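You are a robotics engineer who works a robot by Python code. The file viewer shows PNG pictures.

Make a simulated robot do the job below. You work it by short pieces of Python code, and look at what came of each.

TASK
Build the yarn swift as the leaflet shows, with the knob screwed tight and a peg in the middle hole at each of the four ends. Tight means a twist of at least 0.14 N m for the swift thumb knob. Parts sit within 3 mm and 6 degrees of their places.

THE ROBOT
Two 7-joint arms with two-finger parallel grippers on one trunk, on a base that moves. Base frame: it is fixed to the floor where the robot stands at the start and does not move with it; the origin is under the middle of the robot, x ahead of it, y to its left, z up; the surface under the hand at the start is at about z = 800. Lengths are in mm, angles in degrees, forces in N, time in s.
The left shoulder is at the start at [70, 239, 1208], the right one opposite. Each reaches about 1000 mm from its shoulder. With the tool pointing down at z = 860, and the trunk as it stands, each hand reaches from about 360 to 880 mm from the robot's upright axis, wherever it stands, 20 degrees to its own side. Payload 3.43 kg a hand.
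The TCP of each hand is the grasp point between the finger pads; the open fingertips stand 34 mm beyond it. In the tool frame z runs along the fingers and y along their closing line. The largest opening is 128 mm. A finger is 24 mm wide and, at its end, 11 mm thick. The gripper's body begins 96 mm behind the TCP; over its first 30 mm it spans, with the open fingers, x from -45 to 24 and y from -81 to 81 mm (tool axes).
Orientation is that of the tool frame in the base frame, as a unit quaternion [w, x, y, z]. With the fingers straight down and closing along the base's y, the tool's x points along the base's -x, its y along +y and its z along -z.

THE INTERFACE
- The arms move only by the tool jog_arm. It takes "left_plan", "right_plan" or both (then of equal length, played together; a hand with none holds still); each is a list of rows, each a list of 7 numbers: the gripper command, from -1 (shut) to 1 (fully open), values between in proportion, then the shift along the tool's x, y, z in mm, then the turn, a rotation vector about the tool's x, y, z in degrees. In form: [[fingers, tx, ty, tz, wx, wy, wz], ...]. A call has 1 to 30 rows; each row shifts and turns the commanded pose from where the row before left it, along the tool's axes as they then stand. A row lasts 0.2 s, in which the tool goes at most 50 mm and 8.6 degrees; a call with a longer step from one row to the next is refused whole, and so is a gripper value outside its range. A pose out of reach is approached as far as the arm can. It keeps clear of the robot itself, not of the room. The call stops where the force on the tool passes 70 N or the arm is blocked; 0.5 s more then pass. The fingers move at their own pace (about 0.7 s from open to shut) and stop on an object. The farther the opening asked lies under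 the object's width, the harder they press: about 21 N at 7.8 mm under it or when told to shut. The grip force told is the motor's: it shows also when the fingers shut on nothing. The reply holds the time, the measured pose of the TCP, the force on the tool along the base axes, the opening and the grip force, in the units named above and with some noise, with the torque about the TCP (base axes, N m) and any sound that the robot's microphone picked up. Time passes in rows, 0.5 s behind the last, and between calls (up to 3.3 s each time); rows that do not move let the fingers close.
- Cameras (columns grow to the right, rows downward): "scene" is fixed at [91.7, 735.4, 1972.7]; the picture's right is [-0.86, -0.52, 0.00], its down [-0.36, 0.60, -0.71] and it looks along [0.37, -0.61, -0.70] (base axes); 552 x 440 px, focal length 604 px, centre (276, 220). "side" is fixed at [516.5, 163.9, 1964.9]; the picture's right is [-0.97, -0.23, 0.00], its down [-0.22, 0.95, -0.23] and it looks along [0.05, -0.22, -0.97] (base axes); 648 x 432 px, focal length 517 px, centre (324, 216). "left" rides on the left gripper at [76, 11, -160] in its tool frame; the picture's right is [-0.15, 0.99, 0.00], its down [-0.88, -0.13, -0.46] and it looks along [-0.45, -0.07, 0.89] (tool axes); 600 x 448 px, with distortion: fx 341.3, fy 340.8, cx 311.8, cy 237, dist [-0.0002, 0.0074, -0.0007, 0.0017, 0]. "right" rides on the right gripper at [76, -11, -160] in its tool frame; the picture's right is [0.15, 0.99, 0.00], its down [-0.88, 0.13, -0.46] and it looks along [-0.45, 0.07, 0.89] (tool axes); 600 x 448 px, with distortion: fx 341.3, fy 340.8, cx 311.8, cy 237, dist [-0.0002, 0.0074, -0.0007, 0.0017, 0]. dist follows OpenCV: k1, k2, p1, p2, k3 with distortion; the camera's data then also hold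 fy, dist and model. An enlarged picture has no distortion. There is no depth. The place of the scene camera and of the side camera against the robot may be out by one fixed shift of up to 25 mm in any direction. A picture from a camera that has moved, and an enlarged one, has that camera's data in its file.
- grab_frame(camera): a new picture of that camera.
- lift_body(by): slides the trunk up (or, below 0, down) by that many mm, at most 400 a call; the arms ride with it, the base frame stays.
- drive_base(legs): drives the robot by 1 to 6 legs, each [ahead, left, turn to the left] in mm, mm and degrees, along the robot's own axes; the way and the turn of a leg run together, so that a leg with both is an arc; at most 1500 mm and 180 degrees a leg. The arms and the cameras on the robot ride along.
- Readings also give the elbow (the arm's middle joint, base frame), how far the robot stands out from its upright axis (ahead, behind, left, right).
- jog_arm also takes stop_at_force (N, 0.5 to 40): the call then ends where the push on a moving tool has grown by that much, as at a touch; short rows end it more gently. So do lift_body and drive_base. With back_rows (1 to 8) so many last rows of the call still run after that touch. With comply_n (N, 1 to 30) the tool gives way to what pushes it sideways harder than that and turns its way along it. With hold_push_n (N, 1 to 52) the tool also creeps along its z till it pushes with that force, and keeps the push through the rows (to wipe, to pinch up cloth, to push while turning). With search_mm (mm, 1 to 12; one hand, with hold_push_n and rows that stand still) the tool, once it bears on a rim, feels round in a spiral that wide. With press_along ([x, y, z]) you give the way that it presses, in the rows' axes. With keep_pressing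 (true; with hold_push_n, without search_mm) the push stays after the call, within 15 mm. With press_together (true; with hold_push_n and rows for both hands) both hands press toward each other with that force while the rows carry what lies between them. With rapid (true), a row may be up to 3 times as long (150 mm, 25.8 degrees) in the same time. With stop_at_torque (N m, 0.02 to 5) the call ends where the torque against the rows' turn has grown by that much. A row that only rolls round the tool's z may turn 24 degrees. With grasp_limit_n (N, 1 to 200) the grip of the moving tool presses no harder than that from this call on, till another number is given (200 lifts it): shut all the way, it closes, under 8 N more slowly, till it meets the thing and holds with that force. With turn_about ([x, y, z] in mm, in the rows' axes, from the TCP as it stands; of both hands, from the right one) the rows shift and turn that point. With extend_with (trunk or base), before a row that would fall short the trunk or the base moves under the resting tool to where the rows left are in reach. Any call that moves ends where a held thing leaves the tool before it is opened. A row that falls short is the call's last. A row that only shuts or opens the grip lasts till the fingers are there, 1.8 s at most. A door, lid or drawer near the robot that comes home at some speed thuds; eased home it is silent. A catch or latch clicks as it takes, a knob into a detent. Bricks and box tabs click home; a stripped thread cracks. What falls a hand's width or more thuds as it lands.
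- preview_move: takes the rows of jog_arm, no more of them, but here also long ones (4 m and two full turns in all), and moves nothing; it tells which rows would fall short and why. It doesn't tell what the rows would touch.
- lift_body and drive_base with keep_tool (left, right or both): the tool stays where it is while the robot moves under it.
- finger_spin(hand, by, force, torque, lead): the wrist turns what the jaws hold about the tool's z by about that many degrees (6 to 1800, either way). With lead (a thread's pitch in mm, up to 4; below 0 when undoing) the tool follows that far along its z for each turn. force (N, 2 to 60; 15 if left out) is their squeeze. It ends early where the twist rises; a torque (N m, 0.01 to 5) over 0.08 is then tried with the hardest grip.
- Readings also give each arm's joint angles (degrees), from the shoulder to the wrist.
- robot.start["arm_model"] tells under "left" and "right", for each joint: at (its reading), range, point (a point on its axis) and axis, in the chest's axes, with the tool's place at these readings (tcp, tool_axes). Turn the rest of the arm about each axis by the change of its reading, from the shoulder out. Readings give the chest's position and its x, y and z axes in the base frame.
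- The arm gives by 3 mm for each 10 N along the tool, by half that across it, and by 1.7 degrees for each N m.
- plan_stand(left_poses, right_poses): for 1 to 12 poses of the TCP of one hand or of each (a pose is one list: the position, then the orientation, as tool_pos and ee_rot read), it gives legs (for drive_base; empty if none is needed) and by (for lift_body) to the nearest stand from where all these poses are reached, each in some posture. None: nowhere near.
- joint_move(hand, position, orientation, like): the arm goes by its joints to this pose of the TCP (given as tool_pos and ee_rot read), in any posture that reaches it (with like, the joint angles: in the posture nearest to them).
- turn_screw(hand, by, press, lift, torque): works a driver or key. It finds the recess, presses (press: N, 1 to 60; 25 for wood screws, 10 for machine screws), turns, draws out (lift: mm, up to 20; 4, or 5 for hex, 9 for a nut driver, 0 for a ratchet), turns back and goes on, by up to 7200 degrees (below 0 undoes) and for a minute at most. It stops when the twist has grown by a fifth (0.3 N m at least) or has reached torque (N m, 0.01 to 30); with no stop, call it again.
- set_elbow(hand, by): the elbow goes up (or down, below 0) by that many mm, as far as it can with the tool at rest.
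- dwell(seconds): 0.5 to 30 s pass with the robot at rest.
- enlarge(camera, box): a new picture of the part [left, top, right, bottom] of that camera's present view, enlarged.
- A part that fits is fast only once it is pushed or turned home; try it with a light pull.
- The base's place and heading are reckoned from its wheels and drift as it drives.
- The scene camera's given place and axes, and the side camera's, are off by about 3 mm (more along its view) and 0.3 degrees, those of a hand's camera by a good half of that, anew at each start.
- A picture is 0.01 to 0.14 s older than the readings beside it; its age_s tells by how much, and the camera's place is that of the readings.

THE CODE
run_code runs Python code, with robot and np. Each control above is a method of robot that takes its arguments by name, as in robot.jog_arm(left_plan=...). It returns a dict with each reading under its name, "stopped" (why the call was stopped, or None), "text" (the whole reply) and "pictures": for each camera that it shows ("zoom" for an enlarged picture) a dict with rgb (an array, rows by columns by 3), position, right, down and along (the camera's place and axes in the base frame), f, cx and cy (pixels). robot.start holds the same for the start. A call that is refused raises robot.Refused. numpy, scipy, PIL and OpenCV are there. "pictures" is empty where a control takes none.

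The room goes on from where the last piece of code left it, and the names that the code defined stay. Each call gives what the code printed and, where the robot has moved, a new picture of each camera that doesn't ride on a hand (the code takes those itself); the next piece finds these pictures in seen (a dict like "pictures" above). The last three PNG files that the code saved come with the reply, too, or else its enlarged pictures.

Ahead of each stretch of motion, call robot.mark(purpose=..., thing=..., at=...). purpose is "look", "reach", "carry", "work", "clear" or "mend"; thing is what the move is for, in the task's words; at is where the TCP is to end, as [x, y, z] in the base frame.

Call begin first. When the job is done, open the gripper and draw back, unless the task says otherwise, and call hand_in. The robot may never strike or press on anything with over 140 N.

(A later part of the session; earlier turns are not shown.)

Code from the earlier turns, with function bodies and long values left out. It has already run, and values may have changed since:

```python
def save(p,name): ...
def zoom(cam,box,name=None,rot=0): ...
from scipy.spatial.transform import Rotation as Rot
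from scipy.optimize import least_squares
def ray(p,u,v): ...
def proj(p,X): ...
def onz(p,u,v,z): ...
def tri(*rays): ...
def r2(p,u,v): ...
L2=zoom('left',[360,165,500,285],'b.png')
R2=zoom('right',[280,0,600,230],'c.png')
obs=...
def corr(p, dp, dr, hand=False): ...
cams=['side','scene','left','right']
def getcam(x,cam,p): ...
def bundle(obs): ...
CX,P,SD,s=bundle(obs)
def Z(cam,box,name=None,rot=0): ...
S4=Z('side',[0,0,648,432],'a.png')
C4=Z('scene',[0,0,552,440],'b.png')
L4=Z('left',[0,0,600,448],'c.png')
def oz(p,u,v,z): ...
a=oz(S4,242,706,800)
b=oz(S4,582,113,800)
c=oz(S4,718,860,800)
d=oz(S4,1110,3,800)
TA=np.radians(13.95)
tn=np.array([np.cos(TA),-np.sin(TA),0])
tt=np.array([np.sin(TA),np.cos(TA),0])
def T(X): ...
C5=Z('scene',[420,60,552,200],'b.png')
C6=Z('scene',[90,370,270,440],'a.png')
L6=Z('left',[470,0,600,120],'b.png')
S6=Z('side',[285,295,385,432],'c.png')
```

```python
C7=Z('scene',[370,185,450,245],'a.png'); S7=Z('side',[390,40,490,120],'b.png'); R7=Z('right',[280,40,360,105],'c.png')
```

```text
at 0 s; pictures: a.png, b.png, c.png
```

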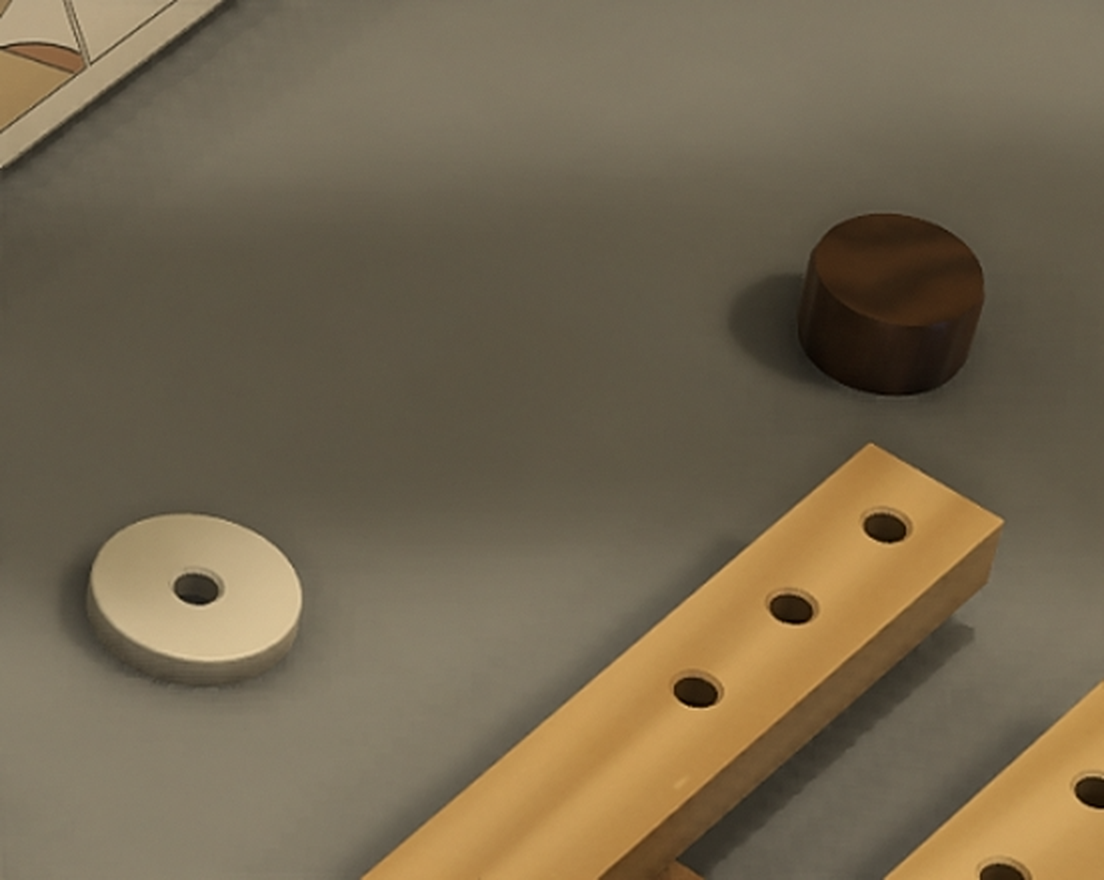

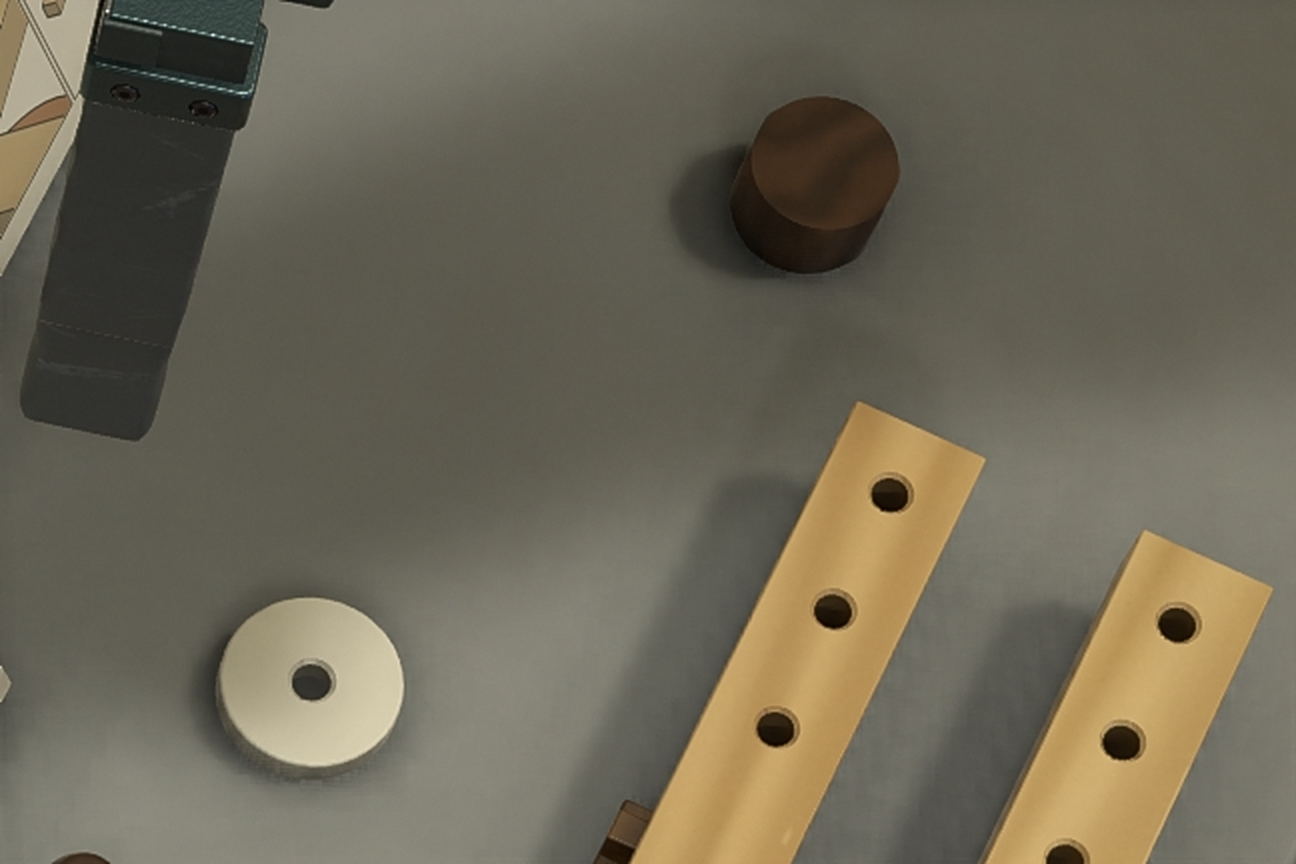

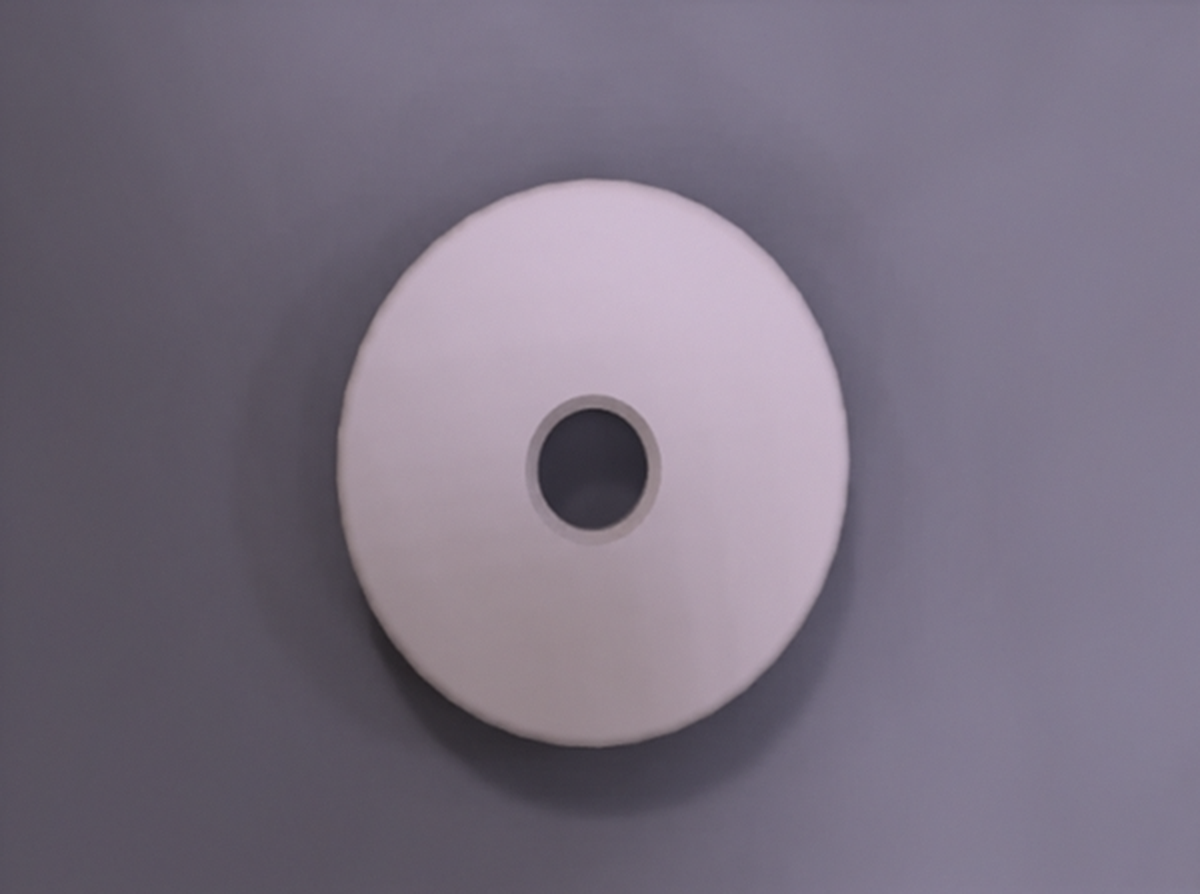

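```python
n=np.linalg.norm
print('washer d',n(oz(R7,337,467,806)-oz(R7,850,467,806)),'hole',n(oz(R7,538,468,801)-oz(R7,649,468,801)),n(oz(R7,525,468,806)-oz(R7,662,468,806)),oz(R7,593,469,806))
print('washer',tri(r2(S7,313,680),r2(C7,198,586),r2(R7,593,469)))
KN=tri(r2(S7,826,162),r2(C7,897,269)); print('knob',KN,n(oz(S7,752,160,820)-oz(S7,900,166,820)))
print('knob bottom',tri(r2(S7,803,207),r2(C7,886,339)))
print('arm w',n(oz(S7,858,401,830)-oz(S7,986,459,830)),T(oz(S7,858,401,830)),T(oz(S7,986,459,830)))
c=oz(C7,1004,521,829.7)
print([ (h,proj(C7,c-[0,0,h])*2) for h in (16,18,20)])
print('stand3 tab',T(tri(r2(C6,416,873),r2(L6,816,228))[0]))
for z in (850,870,890,910): print(z,T(oz(C6,257,874,z)))
print('flyer',T(oz(S6,714,140,940)),T(oz(S6,580,418,940)),T(oz(S6,650,279,960)))
def segd(p,a,b):
    t=np.clip((p-a)@(b-a)/((b-a)@(b-a)),0,1); return n(p-a-t*(b-a))
circ=[((584.5,197),32),((396,421),32),((439,225),14),((439,330),14),((439,277),10),((483,580),20)]+[((x,517),0) for x in range(685,843,10)]+[((x,138),0) for x in range(620,740,10)]
def rectd(p,c,th):
    d=np.array(p)-c; u=abs(d@[np.cos(th),np.sin(th)]); v=abs(d@[-np.sin(th),np.cos(th)])
    return np.hypot(max(u-210,0),max(v-15,0))
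out=[]
for nc in range(540,690,5):
  for tc in range(280,440,5):
    c=np.array([nc,tc],float)
    bc=min(n(c-[519,457])-10,n(c-[584.5,197])-32,n(c-[673,196])-28,segd(c,np.array([469,211.]),np.array([469,345.])))-80
    if bc<15: continue
    for th in range(0,90,3):
        t_=np.radians(th)
        m=min(min(rectd(p,c,t_+k*np.pi/2)-r for p,r in circ) for k in (0,1))
        m=min(m,843-nc-max(210*np.cos(t_)+15*np.sin(t_),210*np.sin(t_)+15*np.cos(t_)))
        out.append((round(m,1),nc,tc,th,round(bc,1)))
out.sort(reverse=True); print(np.array(out[:25]))
```

```text
washer d 41.915864452468796 hole 9.177047719710433 11.19488238642007 [ 435.51 -429.11  806.  ]
washer (array([ 435.09, -429.11,  806.  ]), [0.25, 0.18, 0.42])
knob (array([ 344.99, -576.37,  818.5 ]), [0.38, 0.38]) 34.061400218439786
knob bottom (array([ 344.55, -577.8 ,  797.36]), [0.41, 0.41])
arm w 31.435344942803965 [ 443.02 -417.32  830.  ] [ 411.58 -417.27  830.  ]
[(16, array([[988.2 , 578.36]])), (18, array([[986.24, 585.48]])), (20, array([[984.28, 592.58]]))]
stand3 tab [476.52 502.17 802.67]
850 [489.63 547.59 850.  ]
870 [479.4  550.91 870.  ]
890 [469.18 554.23 890.  ]
910 [458.96 557.55 910.  ]
flyer [437.82 229.9  940.  ] [437.26 323.58 940.  ] [437.17 276.96 960.  ]
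[[ 22.4 605.  325.   48.   17.6]
 [ 22.1 640.  340.   42.   39.7]
 [ 21.9 625.  335.   45.   31.8]
 [ 21.9 620.  330.   45.   25.7]
 [ 21.9 615.  325.   45.   19.6]
 [ 21.6 635.  335.   42.   34.9]
 [ 21.4 610.  330.   48.   23.4]
 [ 21.2 620.  335.   45.   30.5]
 [ 21.2 615.  330.   45.   24.5]
 [ 21.2 610.  325.   45.   18.5]
 [ 21.  645.  335.   39.   33.8]
 [ 21.  625.  325.   42.   22.3]
 [ 20.9 605.  330.   48.   22.6]
 [ 20.8 630.  330.   42.   28.6]
 [ 20.7 645.  345.   42.   43.6]
 [ 20.7 620.  320.   42.   16. ]
 [ 20.4 650.  350.   39.   47.7]
 [ 20.4 650.  345.   39.   42.8]
 [ 20.4 650.  340.   39.   37.8]
 [ 20.4 640.  345.   42.   44.6]
 [ 20.4 600.  330.   48.   21.9]
 [ 19.8 645.  340.   39.   38.7]
 [ 19.7 645.  350.   39.   48.5]
 [ 19.7 610.  325.   48.   18.5]
 [ 19.4 645.  345.   39.   43.6]]
at 0 s; pictures: none, as the robot has not moved
```

```python
import time
from scipy.spatial.transform import Slerp
from scipy.ndimage import gaussian_filter1d
ST=robot.start
def B(n_,t_,z): return n_*tn+t_*tt+np.array([0,0,z])
def q2R(q): return Rot.from_quat([q[1],q[2],q[3],q[0]])
def R2q(R): q=R.as_quat(); return [q[3],q[0],q[1],q[2]]
def DOWN(psi): return Rot.from_euler('z',psi,degrees=True)*Rot.from_euler('y',180,degrees=True)
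def pose(h): return np.array(ST[h+'_tool_pos'],float),q2R(ST[h+'_ee_rot'])
def g(op): return float(np.clip(op/64-1,-1,1))
def curve(p0,R0,o0,way,blend=25):
    # way: list of (pos,R,opening); gives a dense, corner-rounded path
    K=[(np.array(p0,float),R0,o0)]+[(np.array(p,float),R,o) for p,R,o in way]
    L=[max(n(b[0]-a[0]),np.degrees((a[1].inv()*b[1]).magnitude())*5.6,1e-3) for a,b in zip(K,K[1:])]
    s=np.r_[0,np.cumsum(L)]; M=1000; u=np.linspace(0,s[-1],M)
    Pp=np.stack([np.interp(u,s,[k[0][i] for k in K]) for i in range(3)],1)
    if blend and len(way)>1:
        sg=blend/2/s[-1]*M; pad=min(int(4*sg)+1,M-1)
        E=np.r_[2*Pp[0]-Pp[pad:0:-1],Pp,2*Pp[-1]-Pp[-2:-pad-2:-1]]
        Pp=gaussian_filter1d(E,sg,axis=0)[pad:pad+M]; Pp[0]=K[0][0]; Pp[-1]=K[-1][0]
    return u,Pp,Slerp(s,Rot.concatenate([k[1] for k in K])),np.interp(u,s,[k[2] for k in K])
def prof(N,ramp=2.5):
    k=np.arange(N)+.5; v=np.minimum(1,np.minimum(k,N-k)/ramp); return np.cumsum(v)/v.sum()
def nrows(Lt,step):
    N=1
    while np.diff(np.r_[0,prof(N)]).max()*Lt>step: N+=1
    return N
OP={'left':128,'right':128}
def plan(ways,step=44,blend=25,hold=0,start=None):
    cv={h:curve(*(start[h] if start else pose(h)),OP[h],w,blend) for h,w in ways.items()}
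    N=max(nrows(c[0][-1],step) for c in cv.values()); out={}
    for h,(u,Pp,sl,oo) in cv.items():
        p,R=Pp[0],sl(0); rows=[]
        for f in prof(N):
            x=min(f*u[-1],u[-1]); p2=np.array([np.interp(x,u,Pp[:,i]) for i in range(3)]); R2_=sl(x)
            rows.append([g(np.interp(x,u,oo))]+[float(a) for a in R.inv().apply(p2-p)]+[float(a) for a in np.degrees((R.inv()*R2_).as_rotvec())]); p,R=p2,R2_
        out[h+'_plan']=rows+[[rows[-1][0],0,0,0,0,0,0]]*hold
    return out
def show(r,hs=('left','right')):
    print('t',r['t'],'stopped:',r['stopped'])
    for h in hs:
        R=q2R(r[h+'_ee_rot']); e=(R*DOWN(0).inv()).as_euler('zyx',degrees=True)
        print(h,r[h+'_tool_pos'],'ypr',e,'F',r[h+'_force'],'Tq',r[h+'_ft_torque'],'open',r[h+'_opening'],r[h+'_grasp_force'],'\n  j',r[h+'_joint angles'],'elb',r[h+'_elbow'])
    for k in r:
        if k not in robot.start: print(k,':',r[k])
def jog(**kw):
    global ST
    r=robot.jog_arm(**kw); ST=r; hs=[h for h in('left','right') if h+'_plan' in kw]
    for h in hs: OP[h]=(kw[h+'_plan'][-1][0]+1)*64
    show(r,hs); return r
def go(ways,step=44,blend=25,hold=0,**kw): return jog(**plan(ways,step,blend,hold),**kw)
print('table end',T(oz(C5,360,422,800)),T(oz(C5,885,676,800)))
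print('floor thing',T(oz(S4,1110,10,0)),T(oz(S4,1245,62,0)),'pedal',T(oz(C4,930,540,0)))
wA={'left':[([790,215,1040],DOWN(-12),60),([805.1,224.4,975],DOWN(-14),50)],'right':[([435.2,-429.1,900],DOWN(0),70)]}
pl=plan(wA); print(len(pl['left_plan'])); r=robot.preview_move(**pl); print(r)
Z('scene',[430,180,552,330],'a.png'); Z('side',[520,0,648,110],'b.png');
```

```text
table end [ 696.41 -801.41  800.  ] [ 394.83 -806.67  800.  ]
floor thing [  196.41 -1432.78     0.  ] [ -108.82 -1445.84     0.  ] pedal [  533.15 -1058.18    -0.  ]
9
{'stopped': None, 'text': 'every row is in reach', 'every row is in reach': '', 'pictures': {}}
at 0 s; pictures: scene, side, a.png, b.png
```

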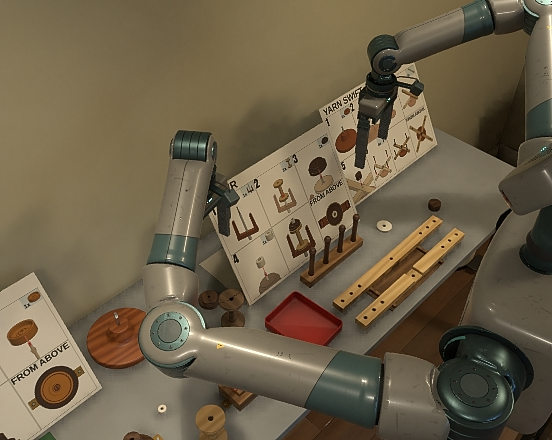

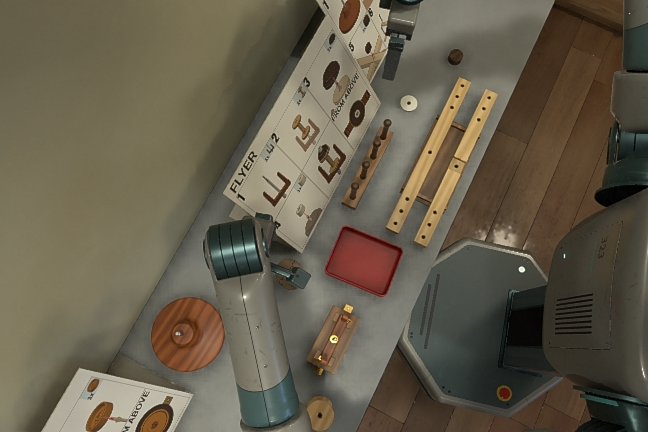

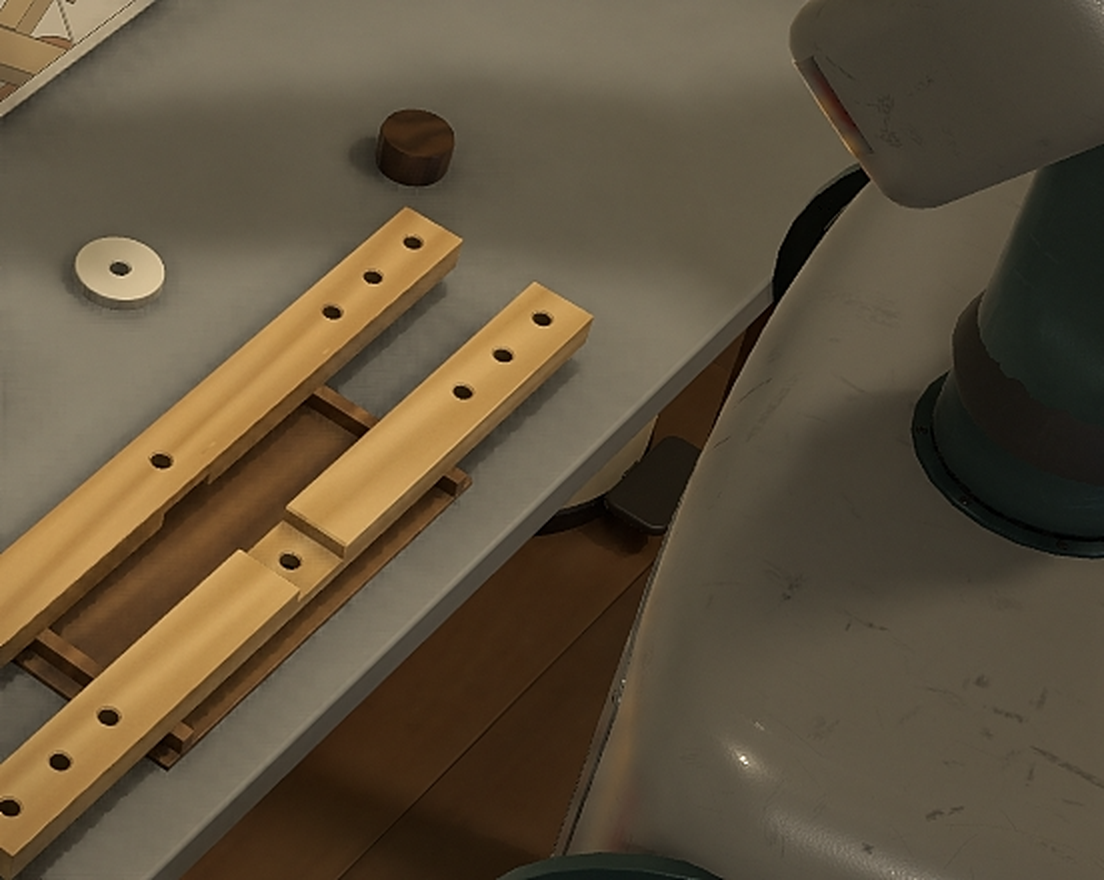

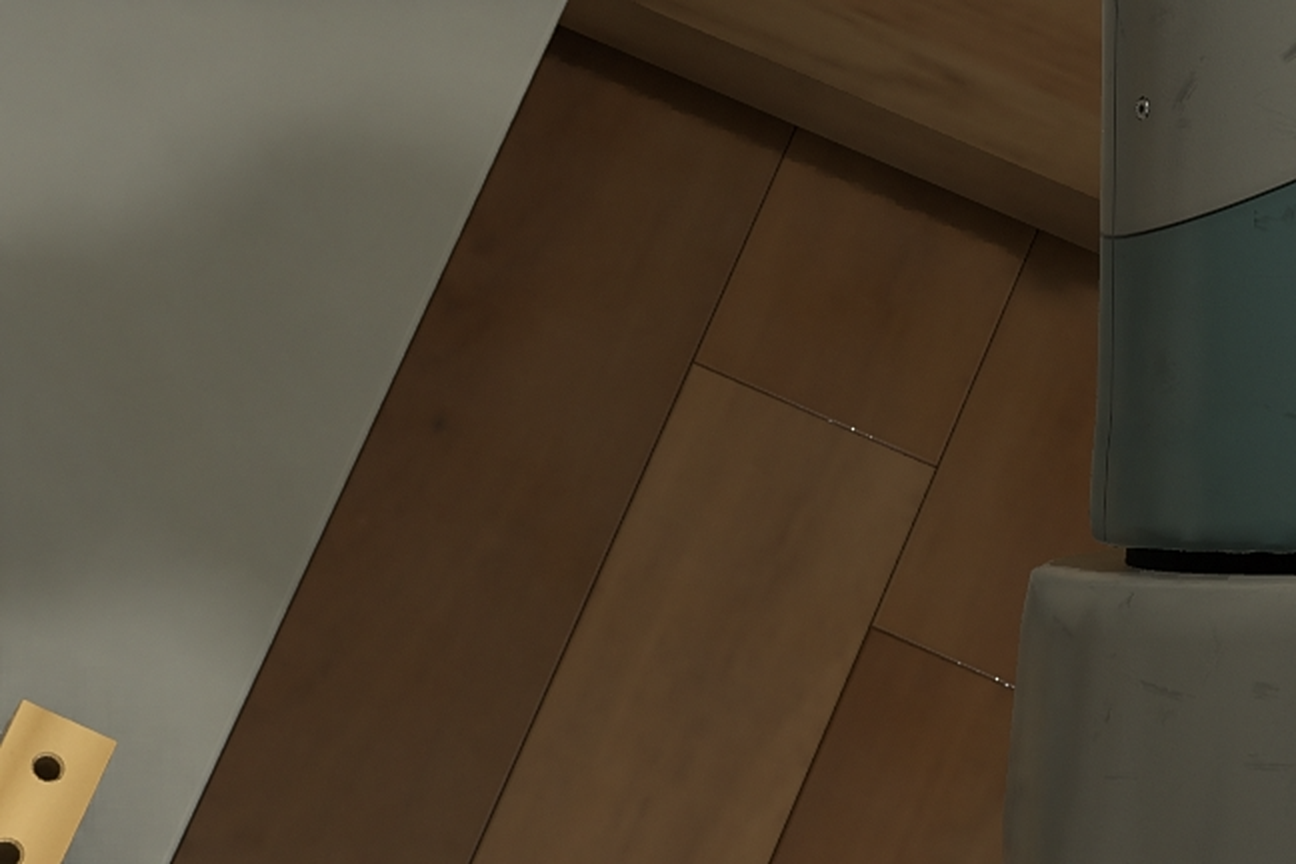

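```python
robot.mark(purpose='reach',thing='swift base (left hand) and washer (right hand)',at=[805,224,899])
go(wA)
def look(cam,X,w=100,name=None,rot=0):
    p=robot.grab_frame(camera=cam)['pictures'][cam]; H,Wd=p['rgb'].shape[:2]
    u,v=proj(getcam(CX,cam,p),X)[0]; h=w*H/Wd
    u=np.clip(u,w/2,Wd-w/2); v=np.clip(v,h/2,H-h/2)
    q=Z(cam,[int(round(u-w/2)),int(round(v-h/2)),int(round(u+w/2)),int(round(v+h/2))],name,rot)
    if cam in OP: q['tool']=pose(cam)
    return q
L8=look('left',[805,224,885],100,'a.png'); R8=look('right',P['washer'],100,'b.png')
print(proj(L8,P['tip'])*2,proj(L8,P['hub'])*2,proj(R8,P['washer'])*2)
Z('scene',[310,50,450,210],'c.png');
```

```text
t 3.3 stopped: None
left [804.9, 223.2, 976.8] ypr [-14.14   0.09   0.24] F [-0.1, -0.4, -0.3] Tq [0.03, 0.0, -0.01] open 50.9 0.1 
  j [87.4, 18.7, -81.0, 46.0, 82.3, -94.1, 12.6] elb [487.2, 345.5, 1197.4]
right [434.2, -428.1, 902.0] ypr [ 0.    0.   -0.11] F [0.1, 0.5, -0.1] Tq [-0.01, 0.01, 0.05] open 69.2 0.1 
  j [-40.6, 121.4, 10.2, 126.5, 90.2, -48.8, 50.7] elb [245.0, -601.8, 1361.1]
left joints allow a turn about the tool's z of : [180.0, -160.0]
right joints allow a turn about the tool's z of : [120.0, -220.0]
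[[609.08 523.14]] [[604.74 339.82]] [[596.96 450.57]]
at 3 s; pictures: scene, side, a.png, b.png, c.png
```

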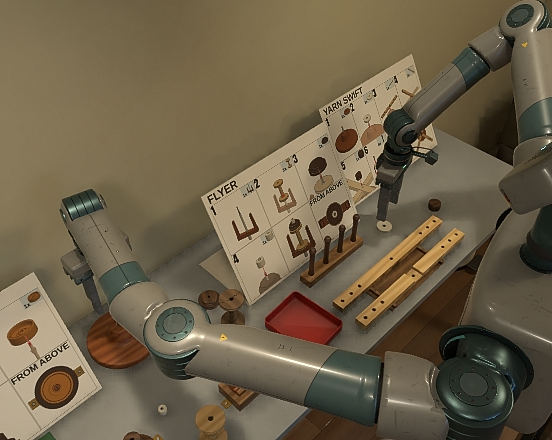

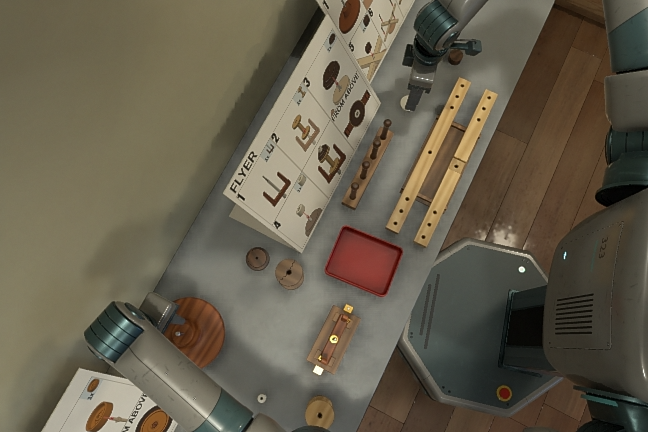

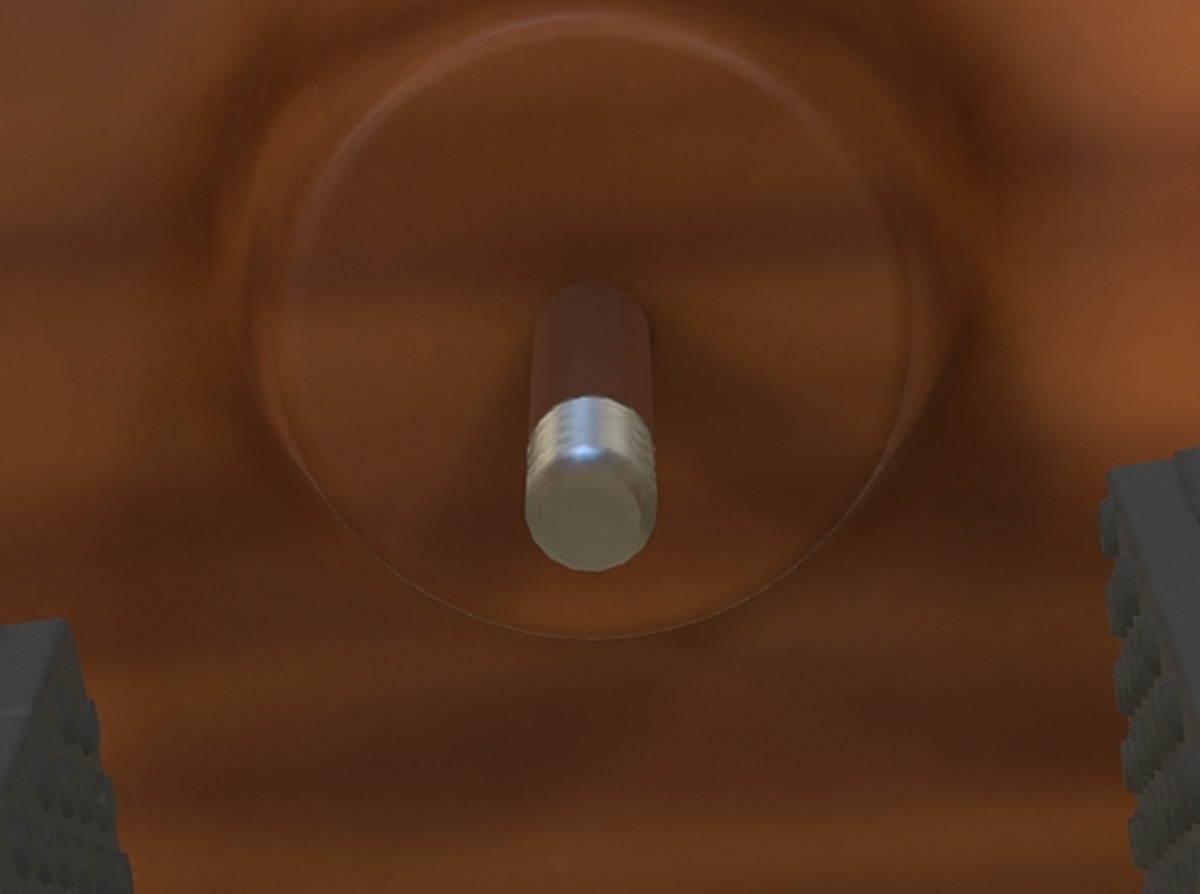

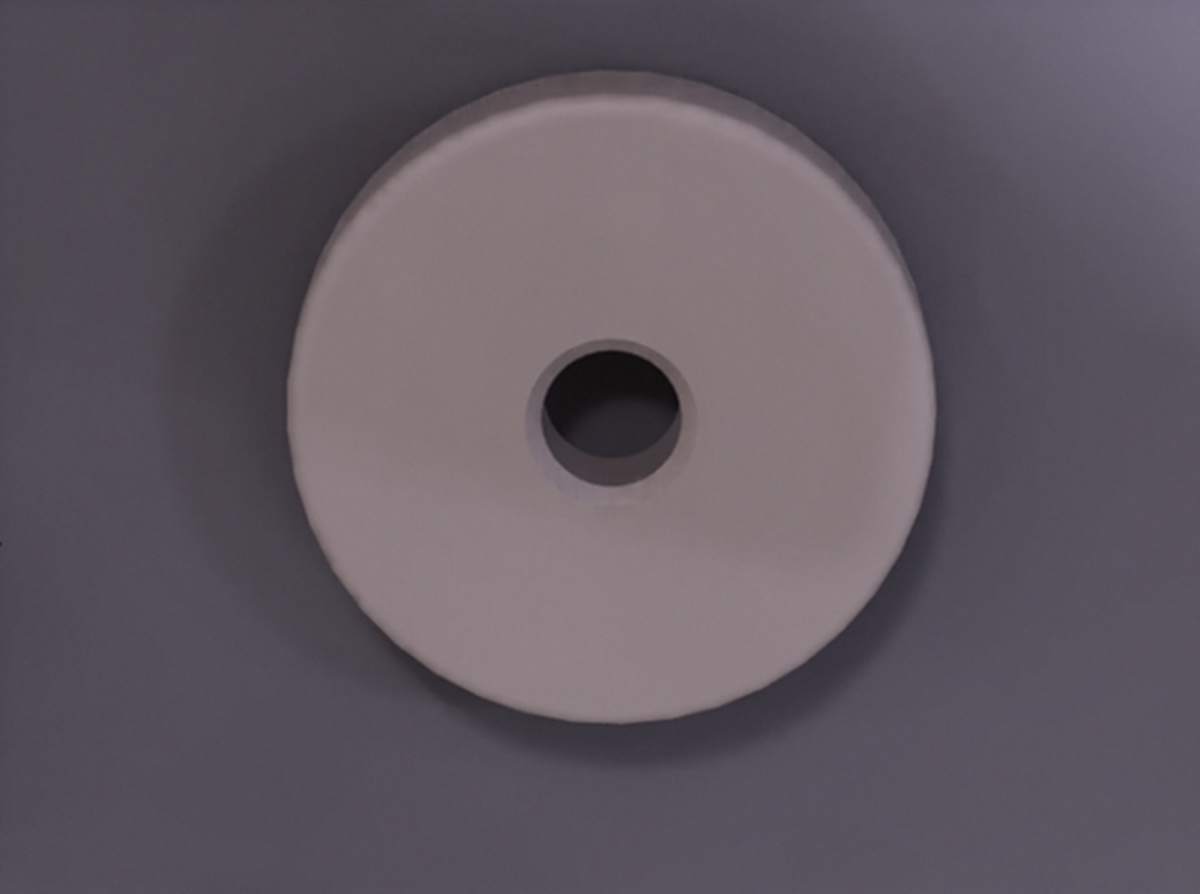

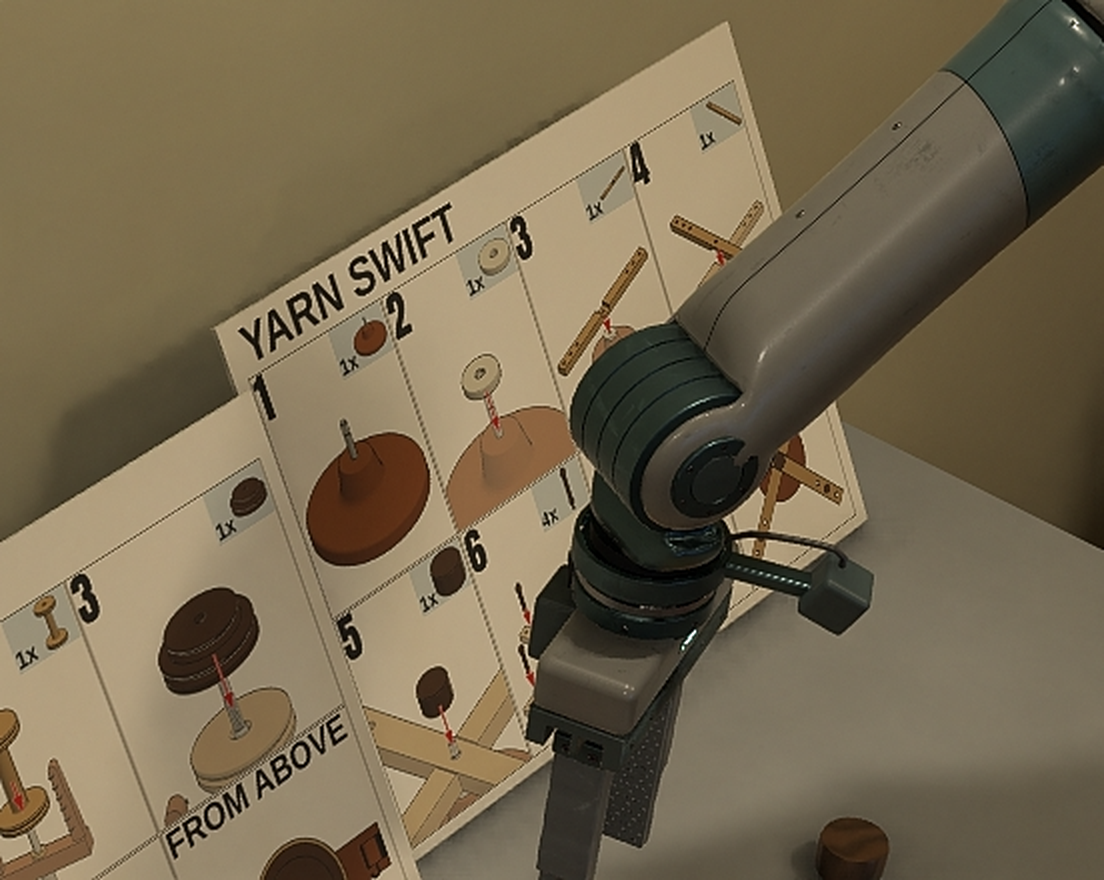

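```python
R9=Z('right',[170,140,440,340],'a.png'); R9['tool']=pose('right')
R10=Z('right',[300,0,600,225],'b.png'); R10['tool']=pose('right')
C8=look('scene',[435,-429,850],70,'c.png')
for i in range(4):
    p=robot.grab_frame(camera='right'); print(p['pictures']['right']['position'],p['pictures']['right']['along'].tolist(), [k for k in p])
```

```text
[ 357.1 -438.8 1060.7] [0.4507, 0.0662, -0.8902] ['stopped', 'text', 'taken', 'pictures']
[ 357.1 -438.8 1060.7] [0.4507, 0.0662, -0.8902] ['stopped', 'text', 'taken', 'pictures']
[ 357.1 -438.8 1060.7] [0.4507, 0.0662, -0.8902] ['stopped', 'text', 'taken', 'pictures']
[ 357.1 -438.8 1060.7] [0.4507, 0.0662, -0.8902] ['stopped', 'text', 'taken', 'pictures']
at 3 s; pictures: a.png, b.png, c.png
```

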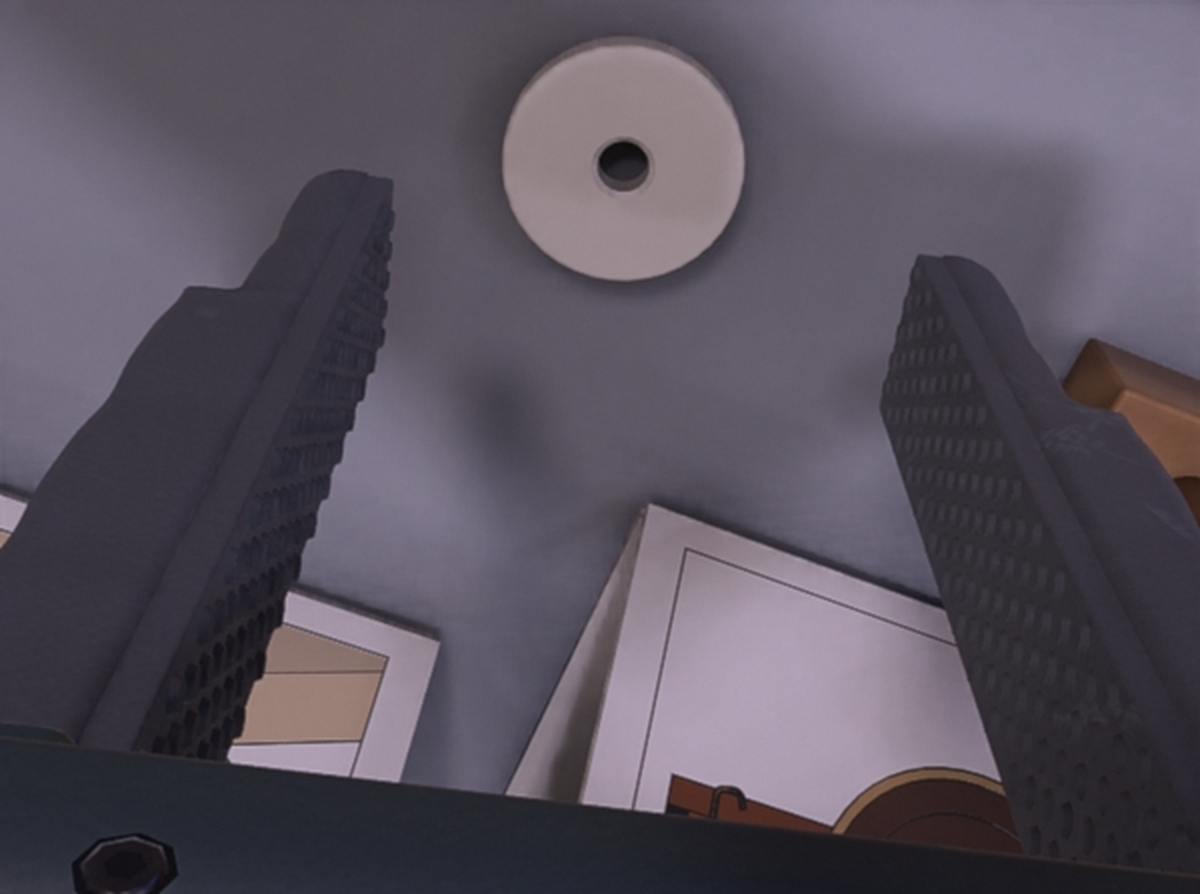

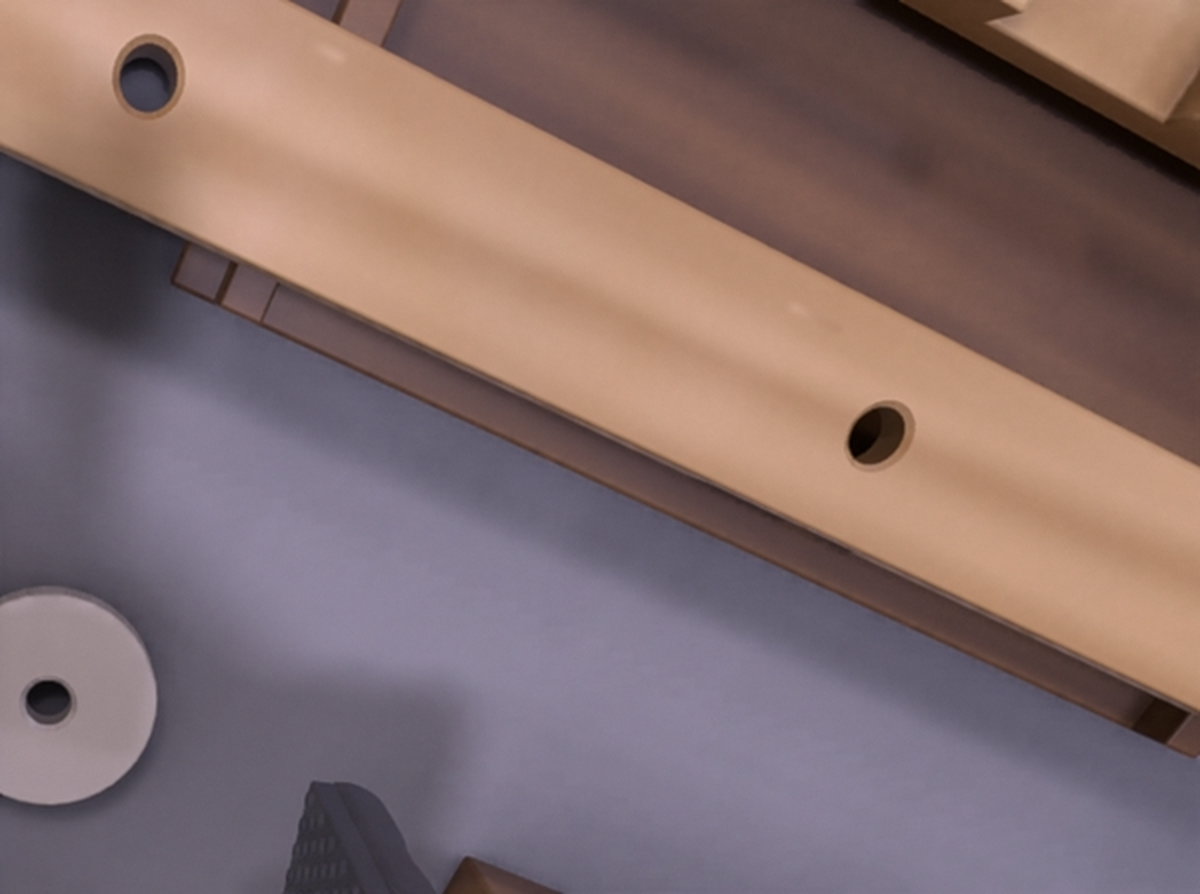

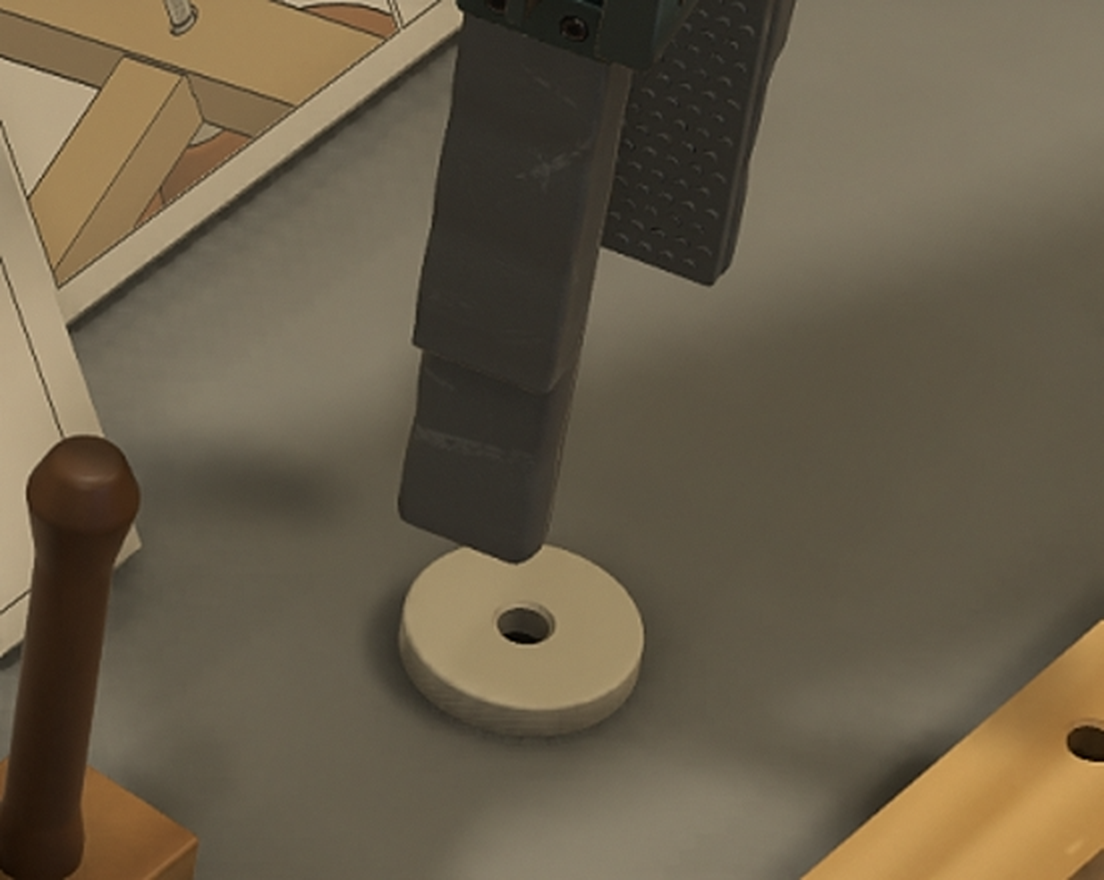

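```python
np.set_printoptions(precision=4)
def camR(p):
    Rm=np.stack([p['right'],p['down'],p['along']],1).astype(float); U,_,Vt=np.linalg.svd(Rm); return U@Vt
for nm,p,st,h in [('R2',R2,robot.start,'right'),('R7',R7['raw'],robot.start,'right'),('R8',R8['raw'],ST,'right'),('R9',R9['raw'],ST,'right'),('L2',L2,robot.start,'left'),('L8',L8['raw'],ST,'left')]:
    R=q2R(st[h+'_ee_rot']); print(nm,p['position'],R.inv().apply(p['position']-st[h+'_tool_pos']),p['along'],p['right'],st[h+'_ee_rot'],p['age_s'])
print(ST['text'])
print(robot.grab_frame(camera='left')['text'])
np.set_printoptions(precision=2)
```

```text
R2 [ 427.5 -439.7 1231.3] [  75.1177  -12.2    -158.7501] [ 0.4503  0.0665 -0.8905] [-0.1452  0.9894  0.0005] [-0.001, 0.0, 1.0, 0.0] 0.096
R7 [ 427.5 -439.7 1231.3] [  75.1177  -12.2    -158.7501] [ 0.4503  0.0665 -0.8905] [-0.1452  0.9894  0.0005] [-0.001, 0.0, 1.0, 0.0] 0.096
R8 [ 357.1 -438.8 1060.7] [  77.1     -11.0174 -158.6783] [ 0.4507  0.0662 -0.8902] [-0.1471  0.9891 -0.0009] [0.0, 0.0, 1.0, -0.001] 0.088
R9 [ 357.1 -438.8 1060.7] [  77.1     -11.0174 -158.6783] [ 0.4507  0.0662 -0.8902] [-0.1471  0.9891 -0.0009] [0.0, 0.0, 1.0, -0.001] 0.088
L2 [ 570.8   91.7 1245.2] [  76.6787   10.8746 -160.5787] [ 0.4504 -0.0651 -0.8905] [0.1461 0.9893 0.0015] [0.0, -0.001, 1.0, 0.001] 0.109
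L8 [ 733.2  252.5 1135.1] [  77.0766   11.4907 -158.0678] [ 0.4201 -0.1701 -0.8914] [0.3837 0.9234 0.0046] [-0.001, 0.123, 0.992, 0.002] 0.101
t: 3.3
left_tool_pos: [804.9, 223.2, 976.8]
left_ee_rot: [-0.001, 0.123, 0.992, 0.002]
left_force: [-0.1, -0.4, -0.3]
left_ft_torque: [0.03, 0.0, -0.01]
left_opening: 50.9
left_grasp_force: 0.1
left_joint angles: [87.4, 18.7, -81.0, 46.0, 82.3, -94.1, 12.6]
left_elbow: [487.2, 345.5, 1197.4]
right_tool_pos: [434.2, -428.1, 902.0]
right_ee_rot: [0.0, 0.0, 1.0, -0.001]
right_force: [0.1, 0.5, -0.1]
right_ft_torque: [-0.01, 0.01, 0.05]
right_opening: 69.2
right_grasp_force: 0.1
right_joint angles: [-40.6, 121.4, 10.2, 126.5, 90.2, -48.8, 50.7]
right_elbow: [245.0, -601.8, 1361.1]
left joints allow a turn about the tool's z of: [180.0, -160.0]
right joints allow a turn about the tool's z of: [120.0, -220.0]
trunk travel left (down, up): [-688.0, 252.0]
robot x, y, heading: [-1.3, 0.9, -0.1]
stands out: [858.0, 299.0, 422.0, 692.0]
chest position: [5.3, -0.5, 1210.0]
chest axes: [[1.0, 0.0, -0.0041], [0.0, 1.0, 0.0009], [0.0041, -0.0009, 1.0]]
taken
at 3 s; pictures: none, as the robot has not moved
```

```python
def mountR(sg):
    r=np.array([0.1461*sg,0.9893,0]); a=np.array([-0.4505,0.0665*sg,0.8903]); d=np.cross(a,r)
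    U,_,Vt=np.linalg.svd(np.stack([r,d,a],1)); return Rot.from_matrix(U@Vt)
MR={'right':mountR(1),'left':mountR(-1)}; MP={'right':np.array([76,-11.2,-159.7]),'left':np.array([76,11.2,-159.7])}
def tool_from_cam(h,p):
    R=Rot.from_matrix(camR(p))*MR[h].inv(); return np.array(p['position'])-R.apply(MP[h]),R
def rmean(Rs,w=None): return Rot.concatenate(Rs).mean(weights=w)
def apply_rows(p,R,rows):
    p=p.copy()
    for r in rows: p=p+R.apply(r[1:4]); R=R*Rot.from_rotvec(np.radians(r[4:7]))
    return p,R
EST={};TP={}
for h,p0,p1 in(('right',R2,R8['raw']),('left',L2,L8['raw'])):
    a=[(np.array(robot.start[h+'_tool_pos']),q2R(robot.start[h+'_ee_rot'])),tool_from_cam(h,p0)]
    b=[pose(h),tool_from_cam(h,p1)]
    R0=rmean([x[1] for x in a]+[DOWN(0)]); d,R1=apply_rows(np.zeros(3),R0,pl[h+'_plan'])
    pa=(a[0][0]+a[1][0])/2; pb=(b[0][0]+b[1][0])/2
    print(h,'moved minus commanded',pb-pa-d,[np.degrees((R1.inv()*x[1]).as_rotvec()) for x in b])
    TP[h,0]=(pa+.3*(pb-pa-d),R0); TP[h,1]=(pb-.3*(pb-pa-d),rmean([R1,R1]+[x[1] for x in b])); EST[h]=TP[h,1]
def handcam(x,h,p,tp):
    i=3+6*cams.index(h); q=dict(p); Rc=tp[1]*MR[h]
    q['position']=tp[0]+tp[1].apply(MP[h])+Rc.apply(x[i:i+3])
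    q['right'],q['down'],q['along']=(Rc*Rot.from_rotvec(x[i+3:i+6])).as_matrix().T
    return q
I0=(np.zeros(3),Rot.identity())
OB=[(nm,c,p,u,v,(c,0) if c in OP else None) for nm,c,p,u,v in obs]
OB+=[('washer','right',R7['raw'],593,469,('right',0)),('washer','side',S7['raw'],313,680,None),('washer','scene',C7['raw'],198,586,None),
('washer','right',R8['raw'],612,422,('right',1)),('U3','right',R10['raw'],149,76,('right',1)),('Uc','right',R10['raw'],880,436,('right',1)),
('tip','left',L8['raw'],591,520,('left',1)),('hub','left',L8['raw'],592,340,('left',1)),
('fl_r','right',R9['raw'],686,549,('right',1)),('fl_r','right',R2,185,540,('right',0))]
FO=[(R9['raw'],70,1,-1,392,179),(R9['raw'],70,1,1,918,256),(R9['raw'],70,-1,1,880,408)]
def bundle2(OB,extra=None):
    names=sorted(set(o[0] for o in OB)); keys=sorted(set(o[5] for o in OB if o[5]),key=str)
    def cam0(o): return handcam(CX,o[1],o[2],TP[o[5]]) if o[5] else getcam(CX,o[1],o[2])
    X0=[tri(*[r2(cam0(o),o[3],o[4]) for o in OB if o[0]==k])[0] for k in names]
    m=29+6*len(keys); x0=np.r_[CX[:27],12,0.3,np.zeros(6*len(keys)),np.ravel(X0)]
    def res(x):
        Pp=dict(zip(names,x[m:].reshape(-1,3))); D=x[29:m].reshape(-1,6); out=[]; cache={}
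        tp={k:(TP[k][0]+d[:3],TP[k][1]*Rot.from_rotvec(d[3:])) for k,d in zip(keys,D)}
        for nm,c,p,u,v,k in OB:
            if id(p) not in cache: cache[id(p)]=handcam(x,c,p,tp[k]) if k else getcam(x,c,p)
            out+=list((proj(cache[id(p)],Pp[nm])[0]-[u/2,v/2])/(0.5+p['f']*0.00015))
        for p,op,sx,sy,u,v in FO:
            out+=list((proj(handcam(x,'right',p,I0),[sx*x[27],sy*(op/2+x[28]),34])[0]-[u/2,v/2])/1.0)
        out+=[(x[27]-12)/1,(x[28]-.3)/.6]+list(D[:,:3].ravel()/.5)+list(np.degrees(D[:,3:]).ravel()/.07)+list(x[:3]/15)
        for j,c in enumerate(cams):
            i=3+6*j; s=1 if j<2 else .55
            out+=list(x[i:i+3]/(2.5*s))+list(np.degrees(x[i+3:i+6])/(0.25*s))
        zs=[Pp[k][2] for k in names if k[0] in 'UL' and k!='Lc' and len(k)==2]
        out+=list((np.array(zs)-np.mean(zs))/0.3)+list((Pp['tip']-Pp['hub'])[:2]/0.2)
        if extra: out+=list(extra(x,Pp))
        return np.array(out)
    s=least_squares(res,x0,x_scale='jac'); sd=np.sqrt(np.diag(np.linalg.inv(s.jac.T@s.jac)))
    print('cost',s.cost,len(s.fun)-len(x0),'pad',s.x[27:29],'shift',s.x[:3])
    for j,c in enumerate(cams): print(c,s.x[3+6*j:6+6*j],np.degrees(s.x[6+6*j:9+6*j]),'sd',sd[3+6*j:6+6*j],np.degrees(sd[6+6*j:9+6*j]))
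    for k,d in zip(keys,s.x[29:m].reshape(-1,6)): print(k,d[:3],np.degrees(d[3:]))
    return s.x[:29],dict(zip(names,s.x[m:].reshape(-1,3))),dict(zip(names,sd[m:].reshape(-1,3)))
CX,P,SD=bundle2(OB)
for k in('washer','tip','hub','Uc','Lc'): print(k,P[k],SD[k])
print(EST['right'][0],EST['left'][0])
```

```text
right moved minus commanded [-2.32  1.67  2.  ] [array([ 0.12,  0.07, -0.02]), array([ 0.06,  0.05, -0.08])]
left moved minus commanded [-0.43 -0.29  0.7 ] [array([-0.26,  0.15,  0.06]), array([-0.33,  0.11,  0.08])]
cost 15.033575759068293 88 pad [11.63  0.5 ] shift [-1.22 -0.16 11.79]
side [0.49 1.53 1.39] [-0.01  0.21 -0.07] sd [2.26 2.08 2.01] [0.15 0.15 0.08]
scene [-0.53 -1.53 -1.06] [ 0.2   0.2  -0.09] sd [2.26 2.08 2.03] [0.13 0.12 0.1 ]
left [-0.84  1.17  0.07] [-0.07 -0.07 -0.1 ] sd [1.17 0.96 1.11] [0.11 0.1  0.09]
right [-1.51 -1.19  0.04] [ 0.06 -0.08 -0.09] sd [0.42 0.45 1.07] [0.11 0.11 0.09]
('left', 0) [ 0.18 -0.5   0.06] [ 0.03 -0.02 -0.02]
('left', 1) [ 0.03  0.37 -0.  ] [-0.01  0.01  0.  ]
('right', 0) [-0.07 -0.19 -0.21] [ 0.02 -0.    0.01]
('right', 1) [-0.14  0.32  0.14] [-0.01  0.01 -0.02]
washer [ 435.09 -431.36  806.22] [0.62 0.48 1.32]
tip [804.19 222.52 901.29] [1.1  1.21 1.4 ]
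hub [804.34 222.41 860.59] [1.11 1.22 1.49]
Uc [ 364.49 -307.05  829.94] [0.62 0.59 1.22]
Lc [ 296.45 -289.98  821.39] [0.8  1.35 2.16]
[ 434.36 -428.38  900.91] [804.62 223.62 975.8 ]
at 3 s; pictures: none, as the robot has not moved
```

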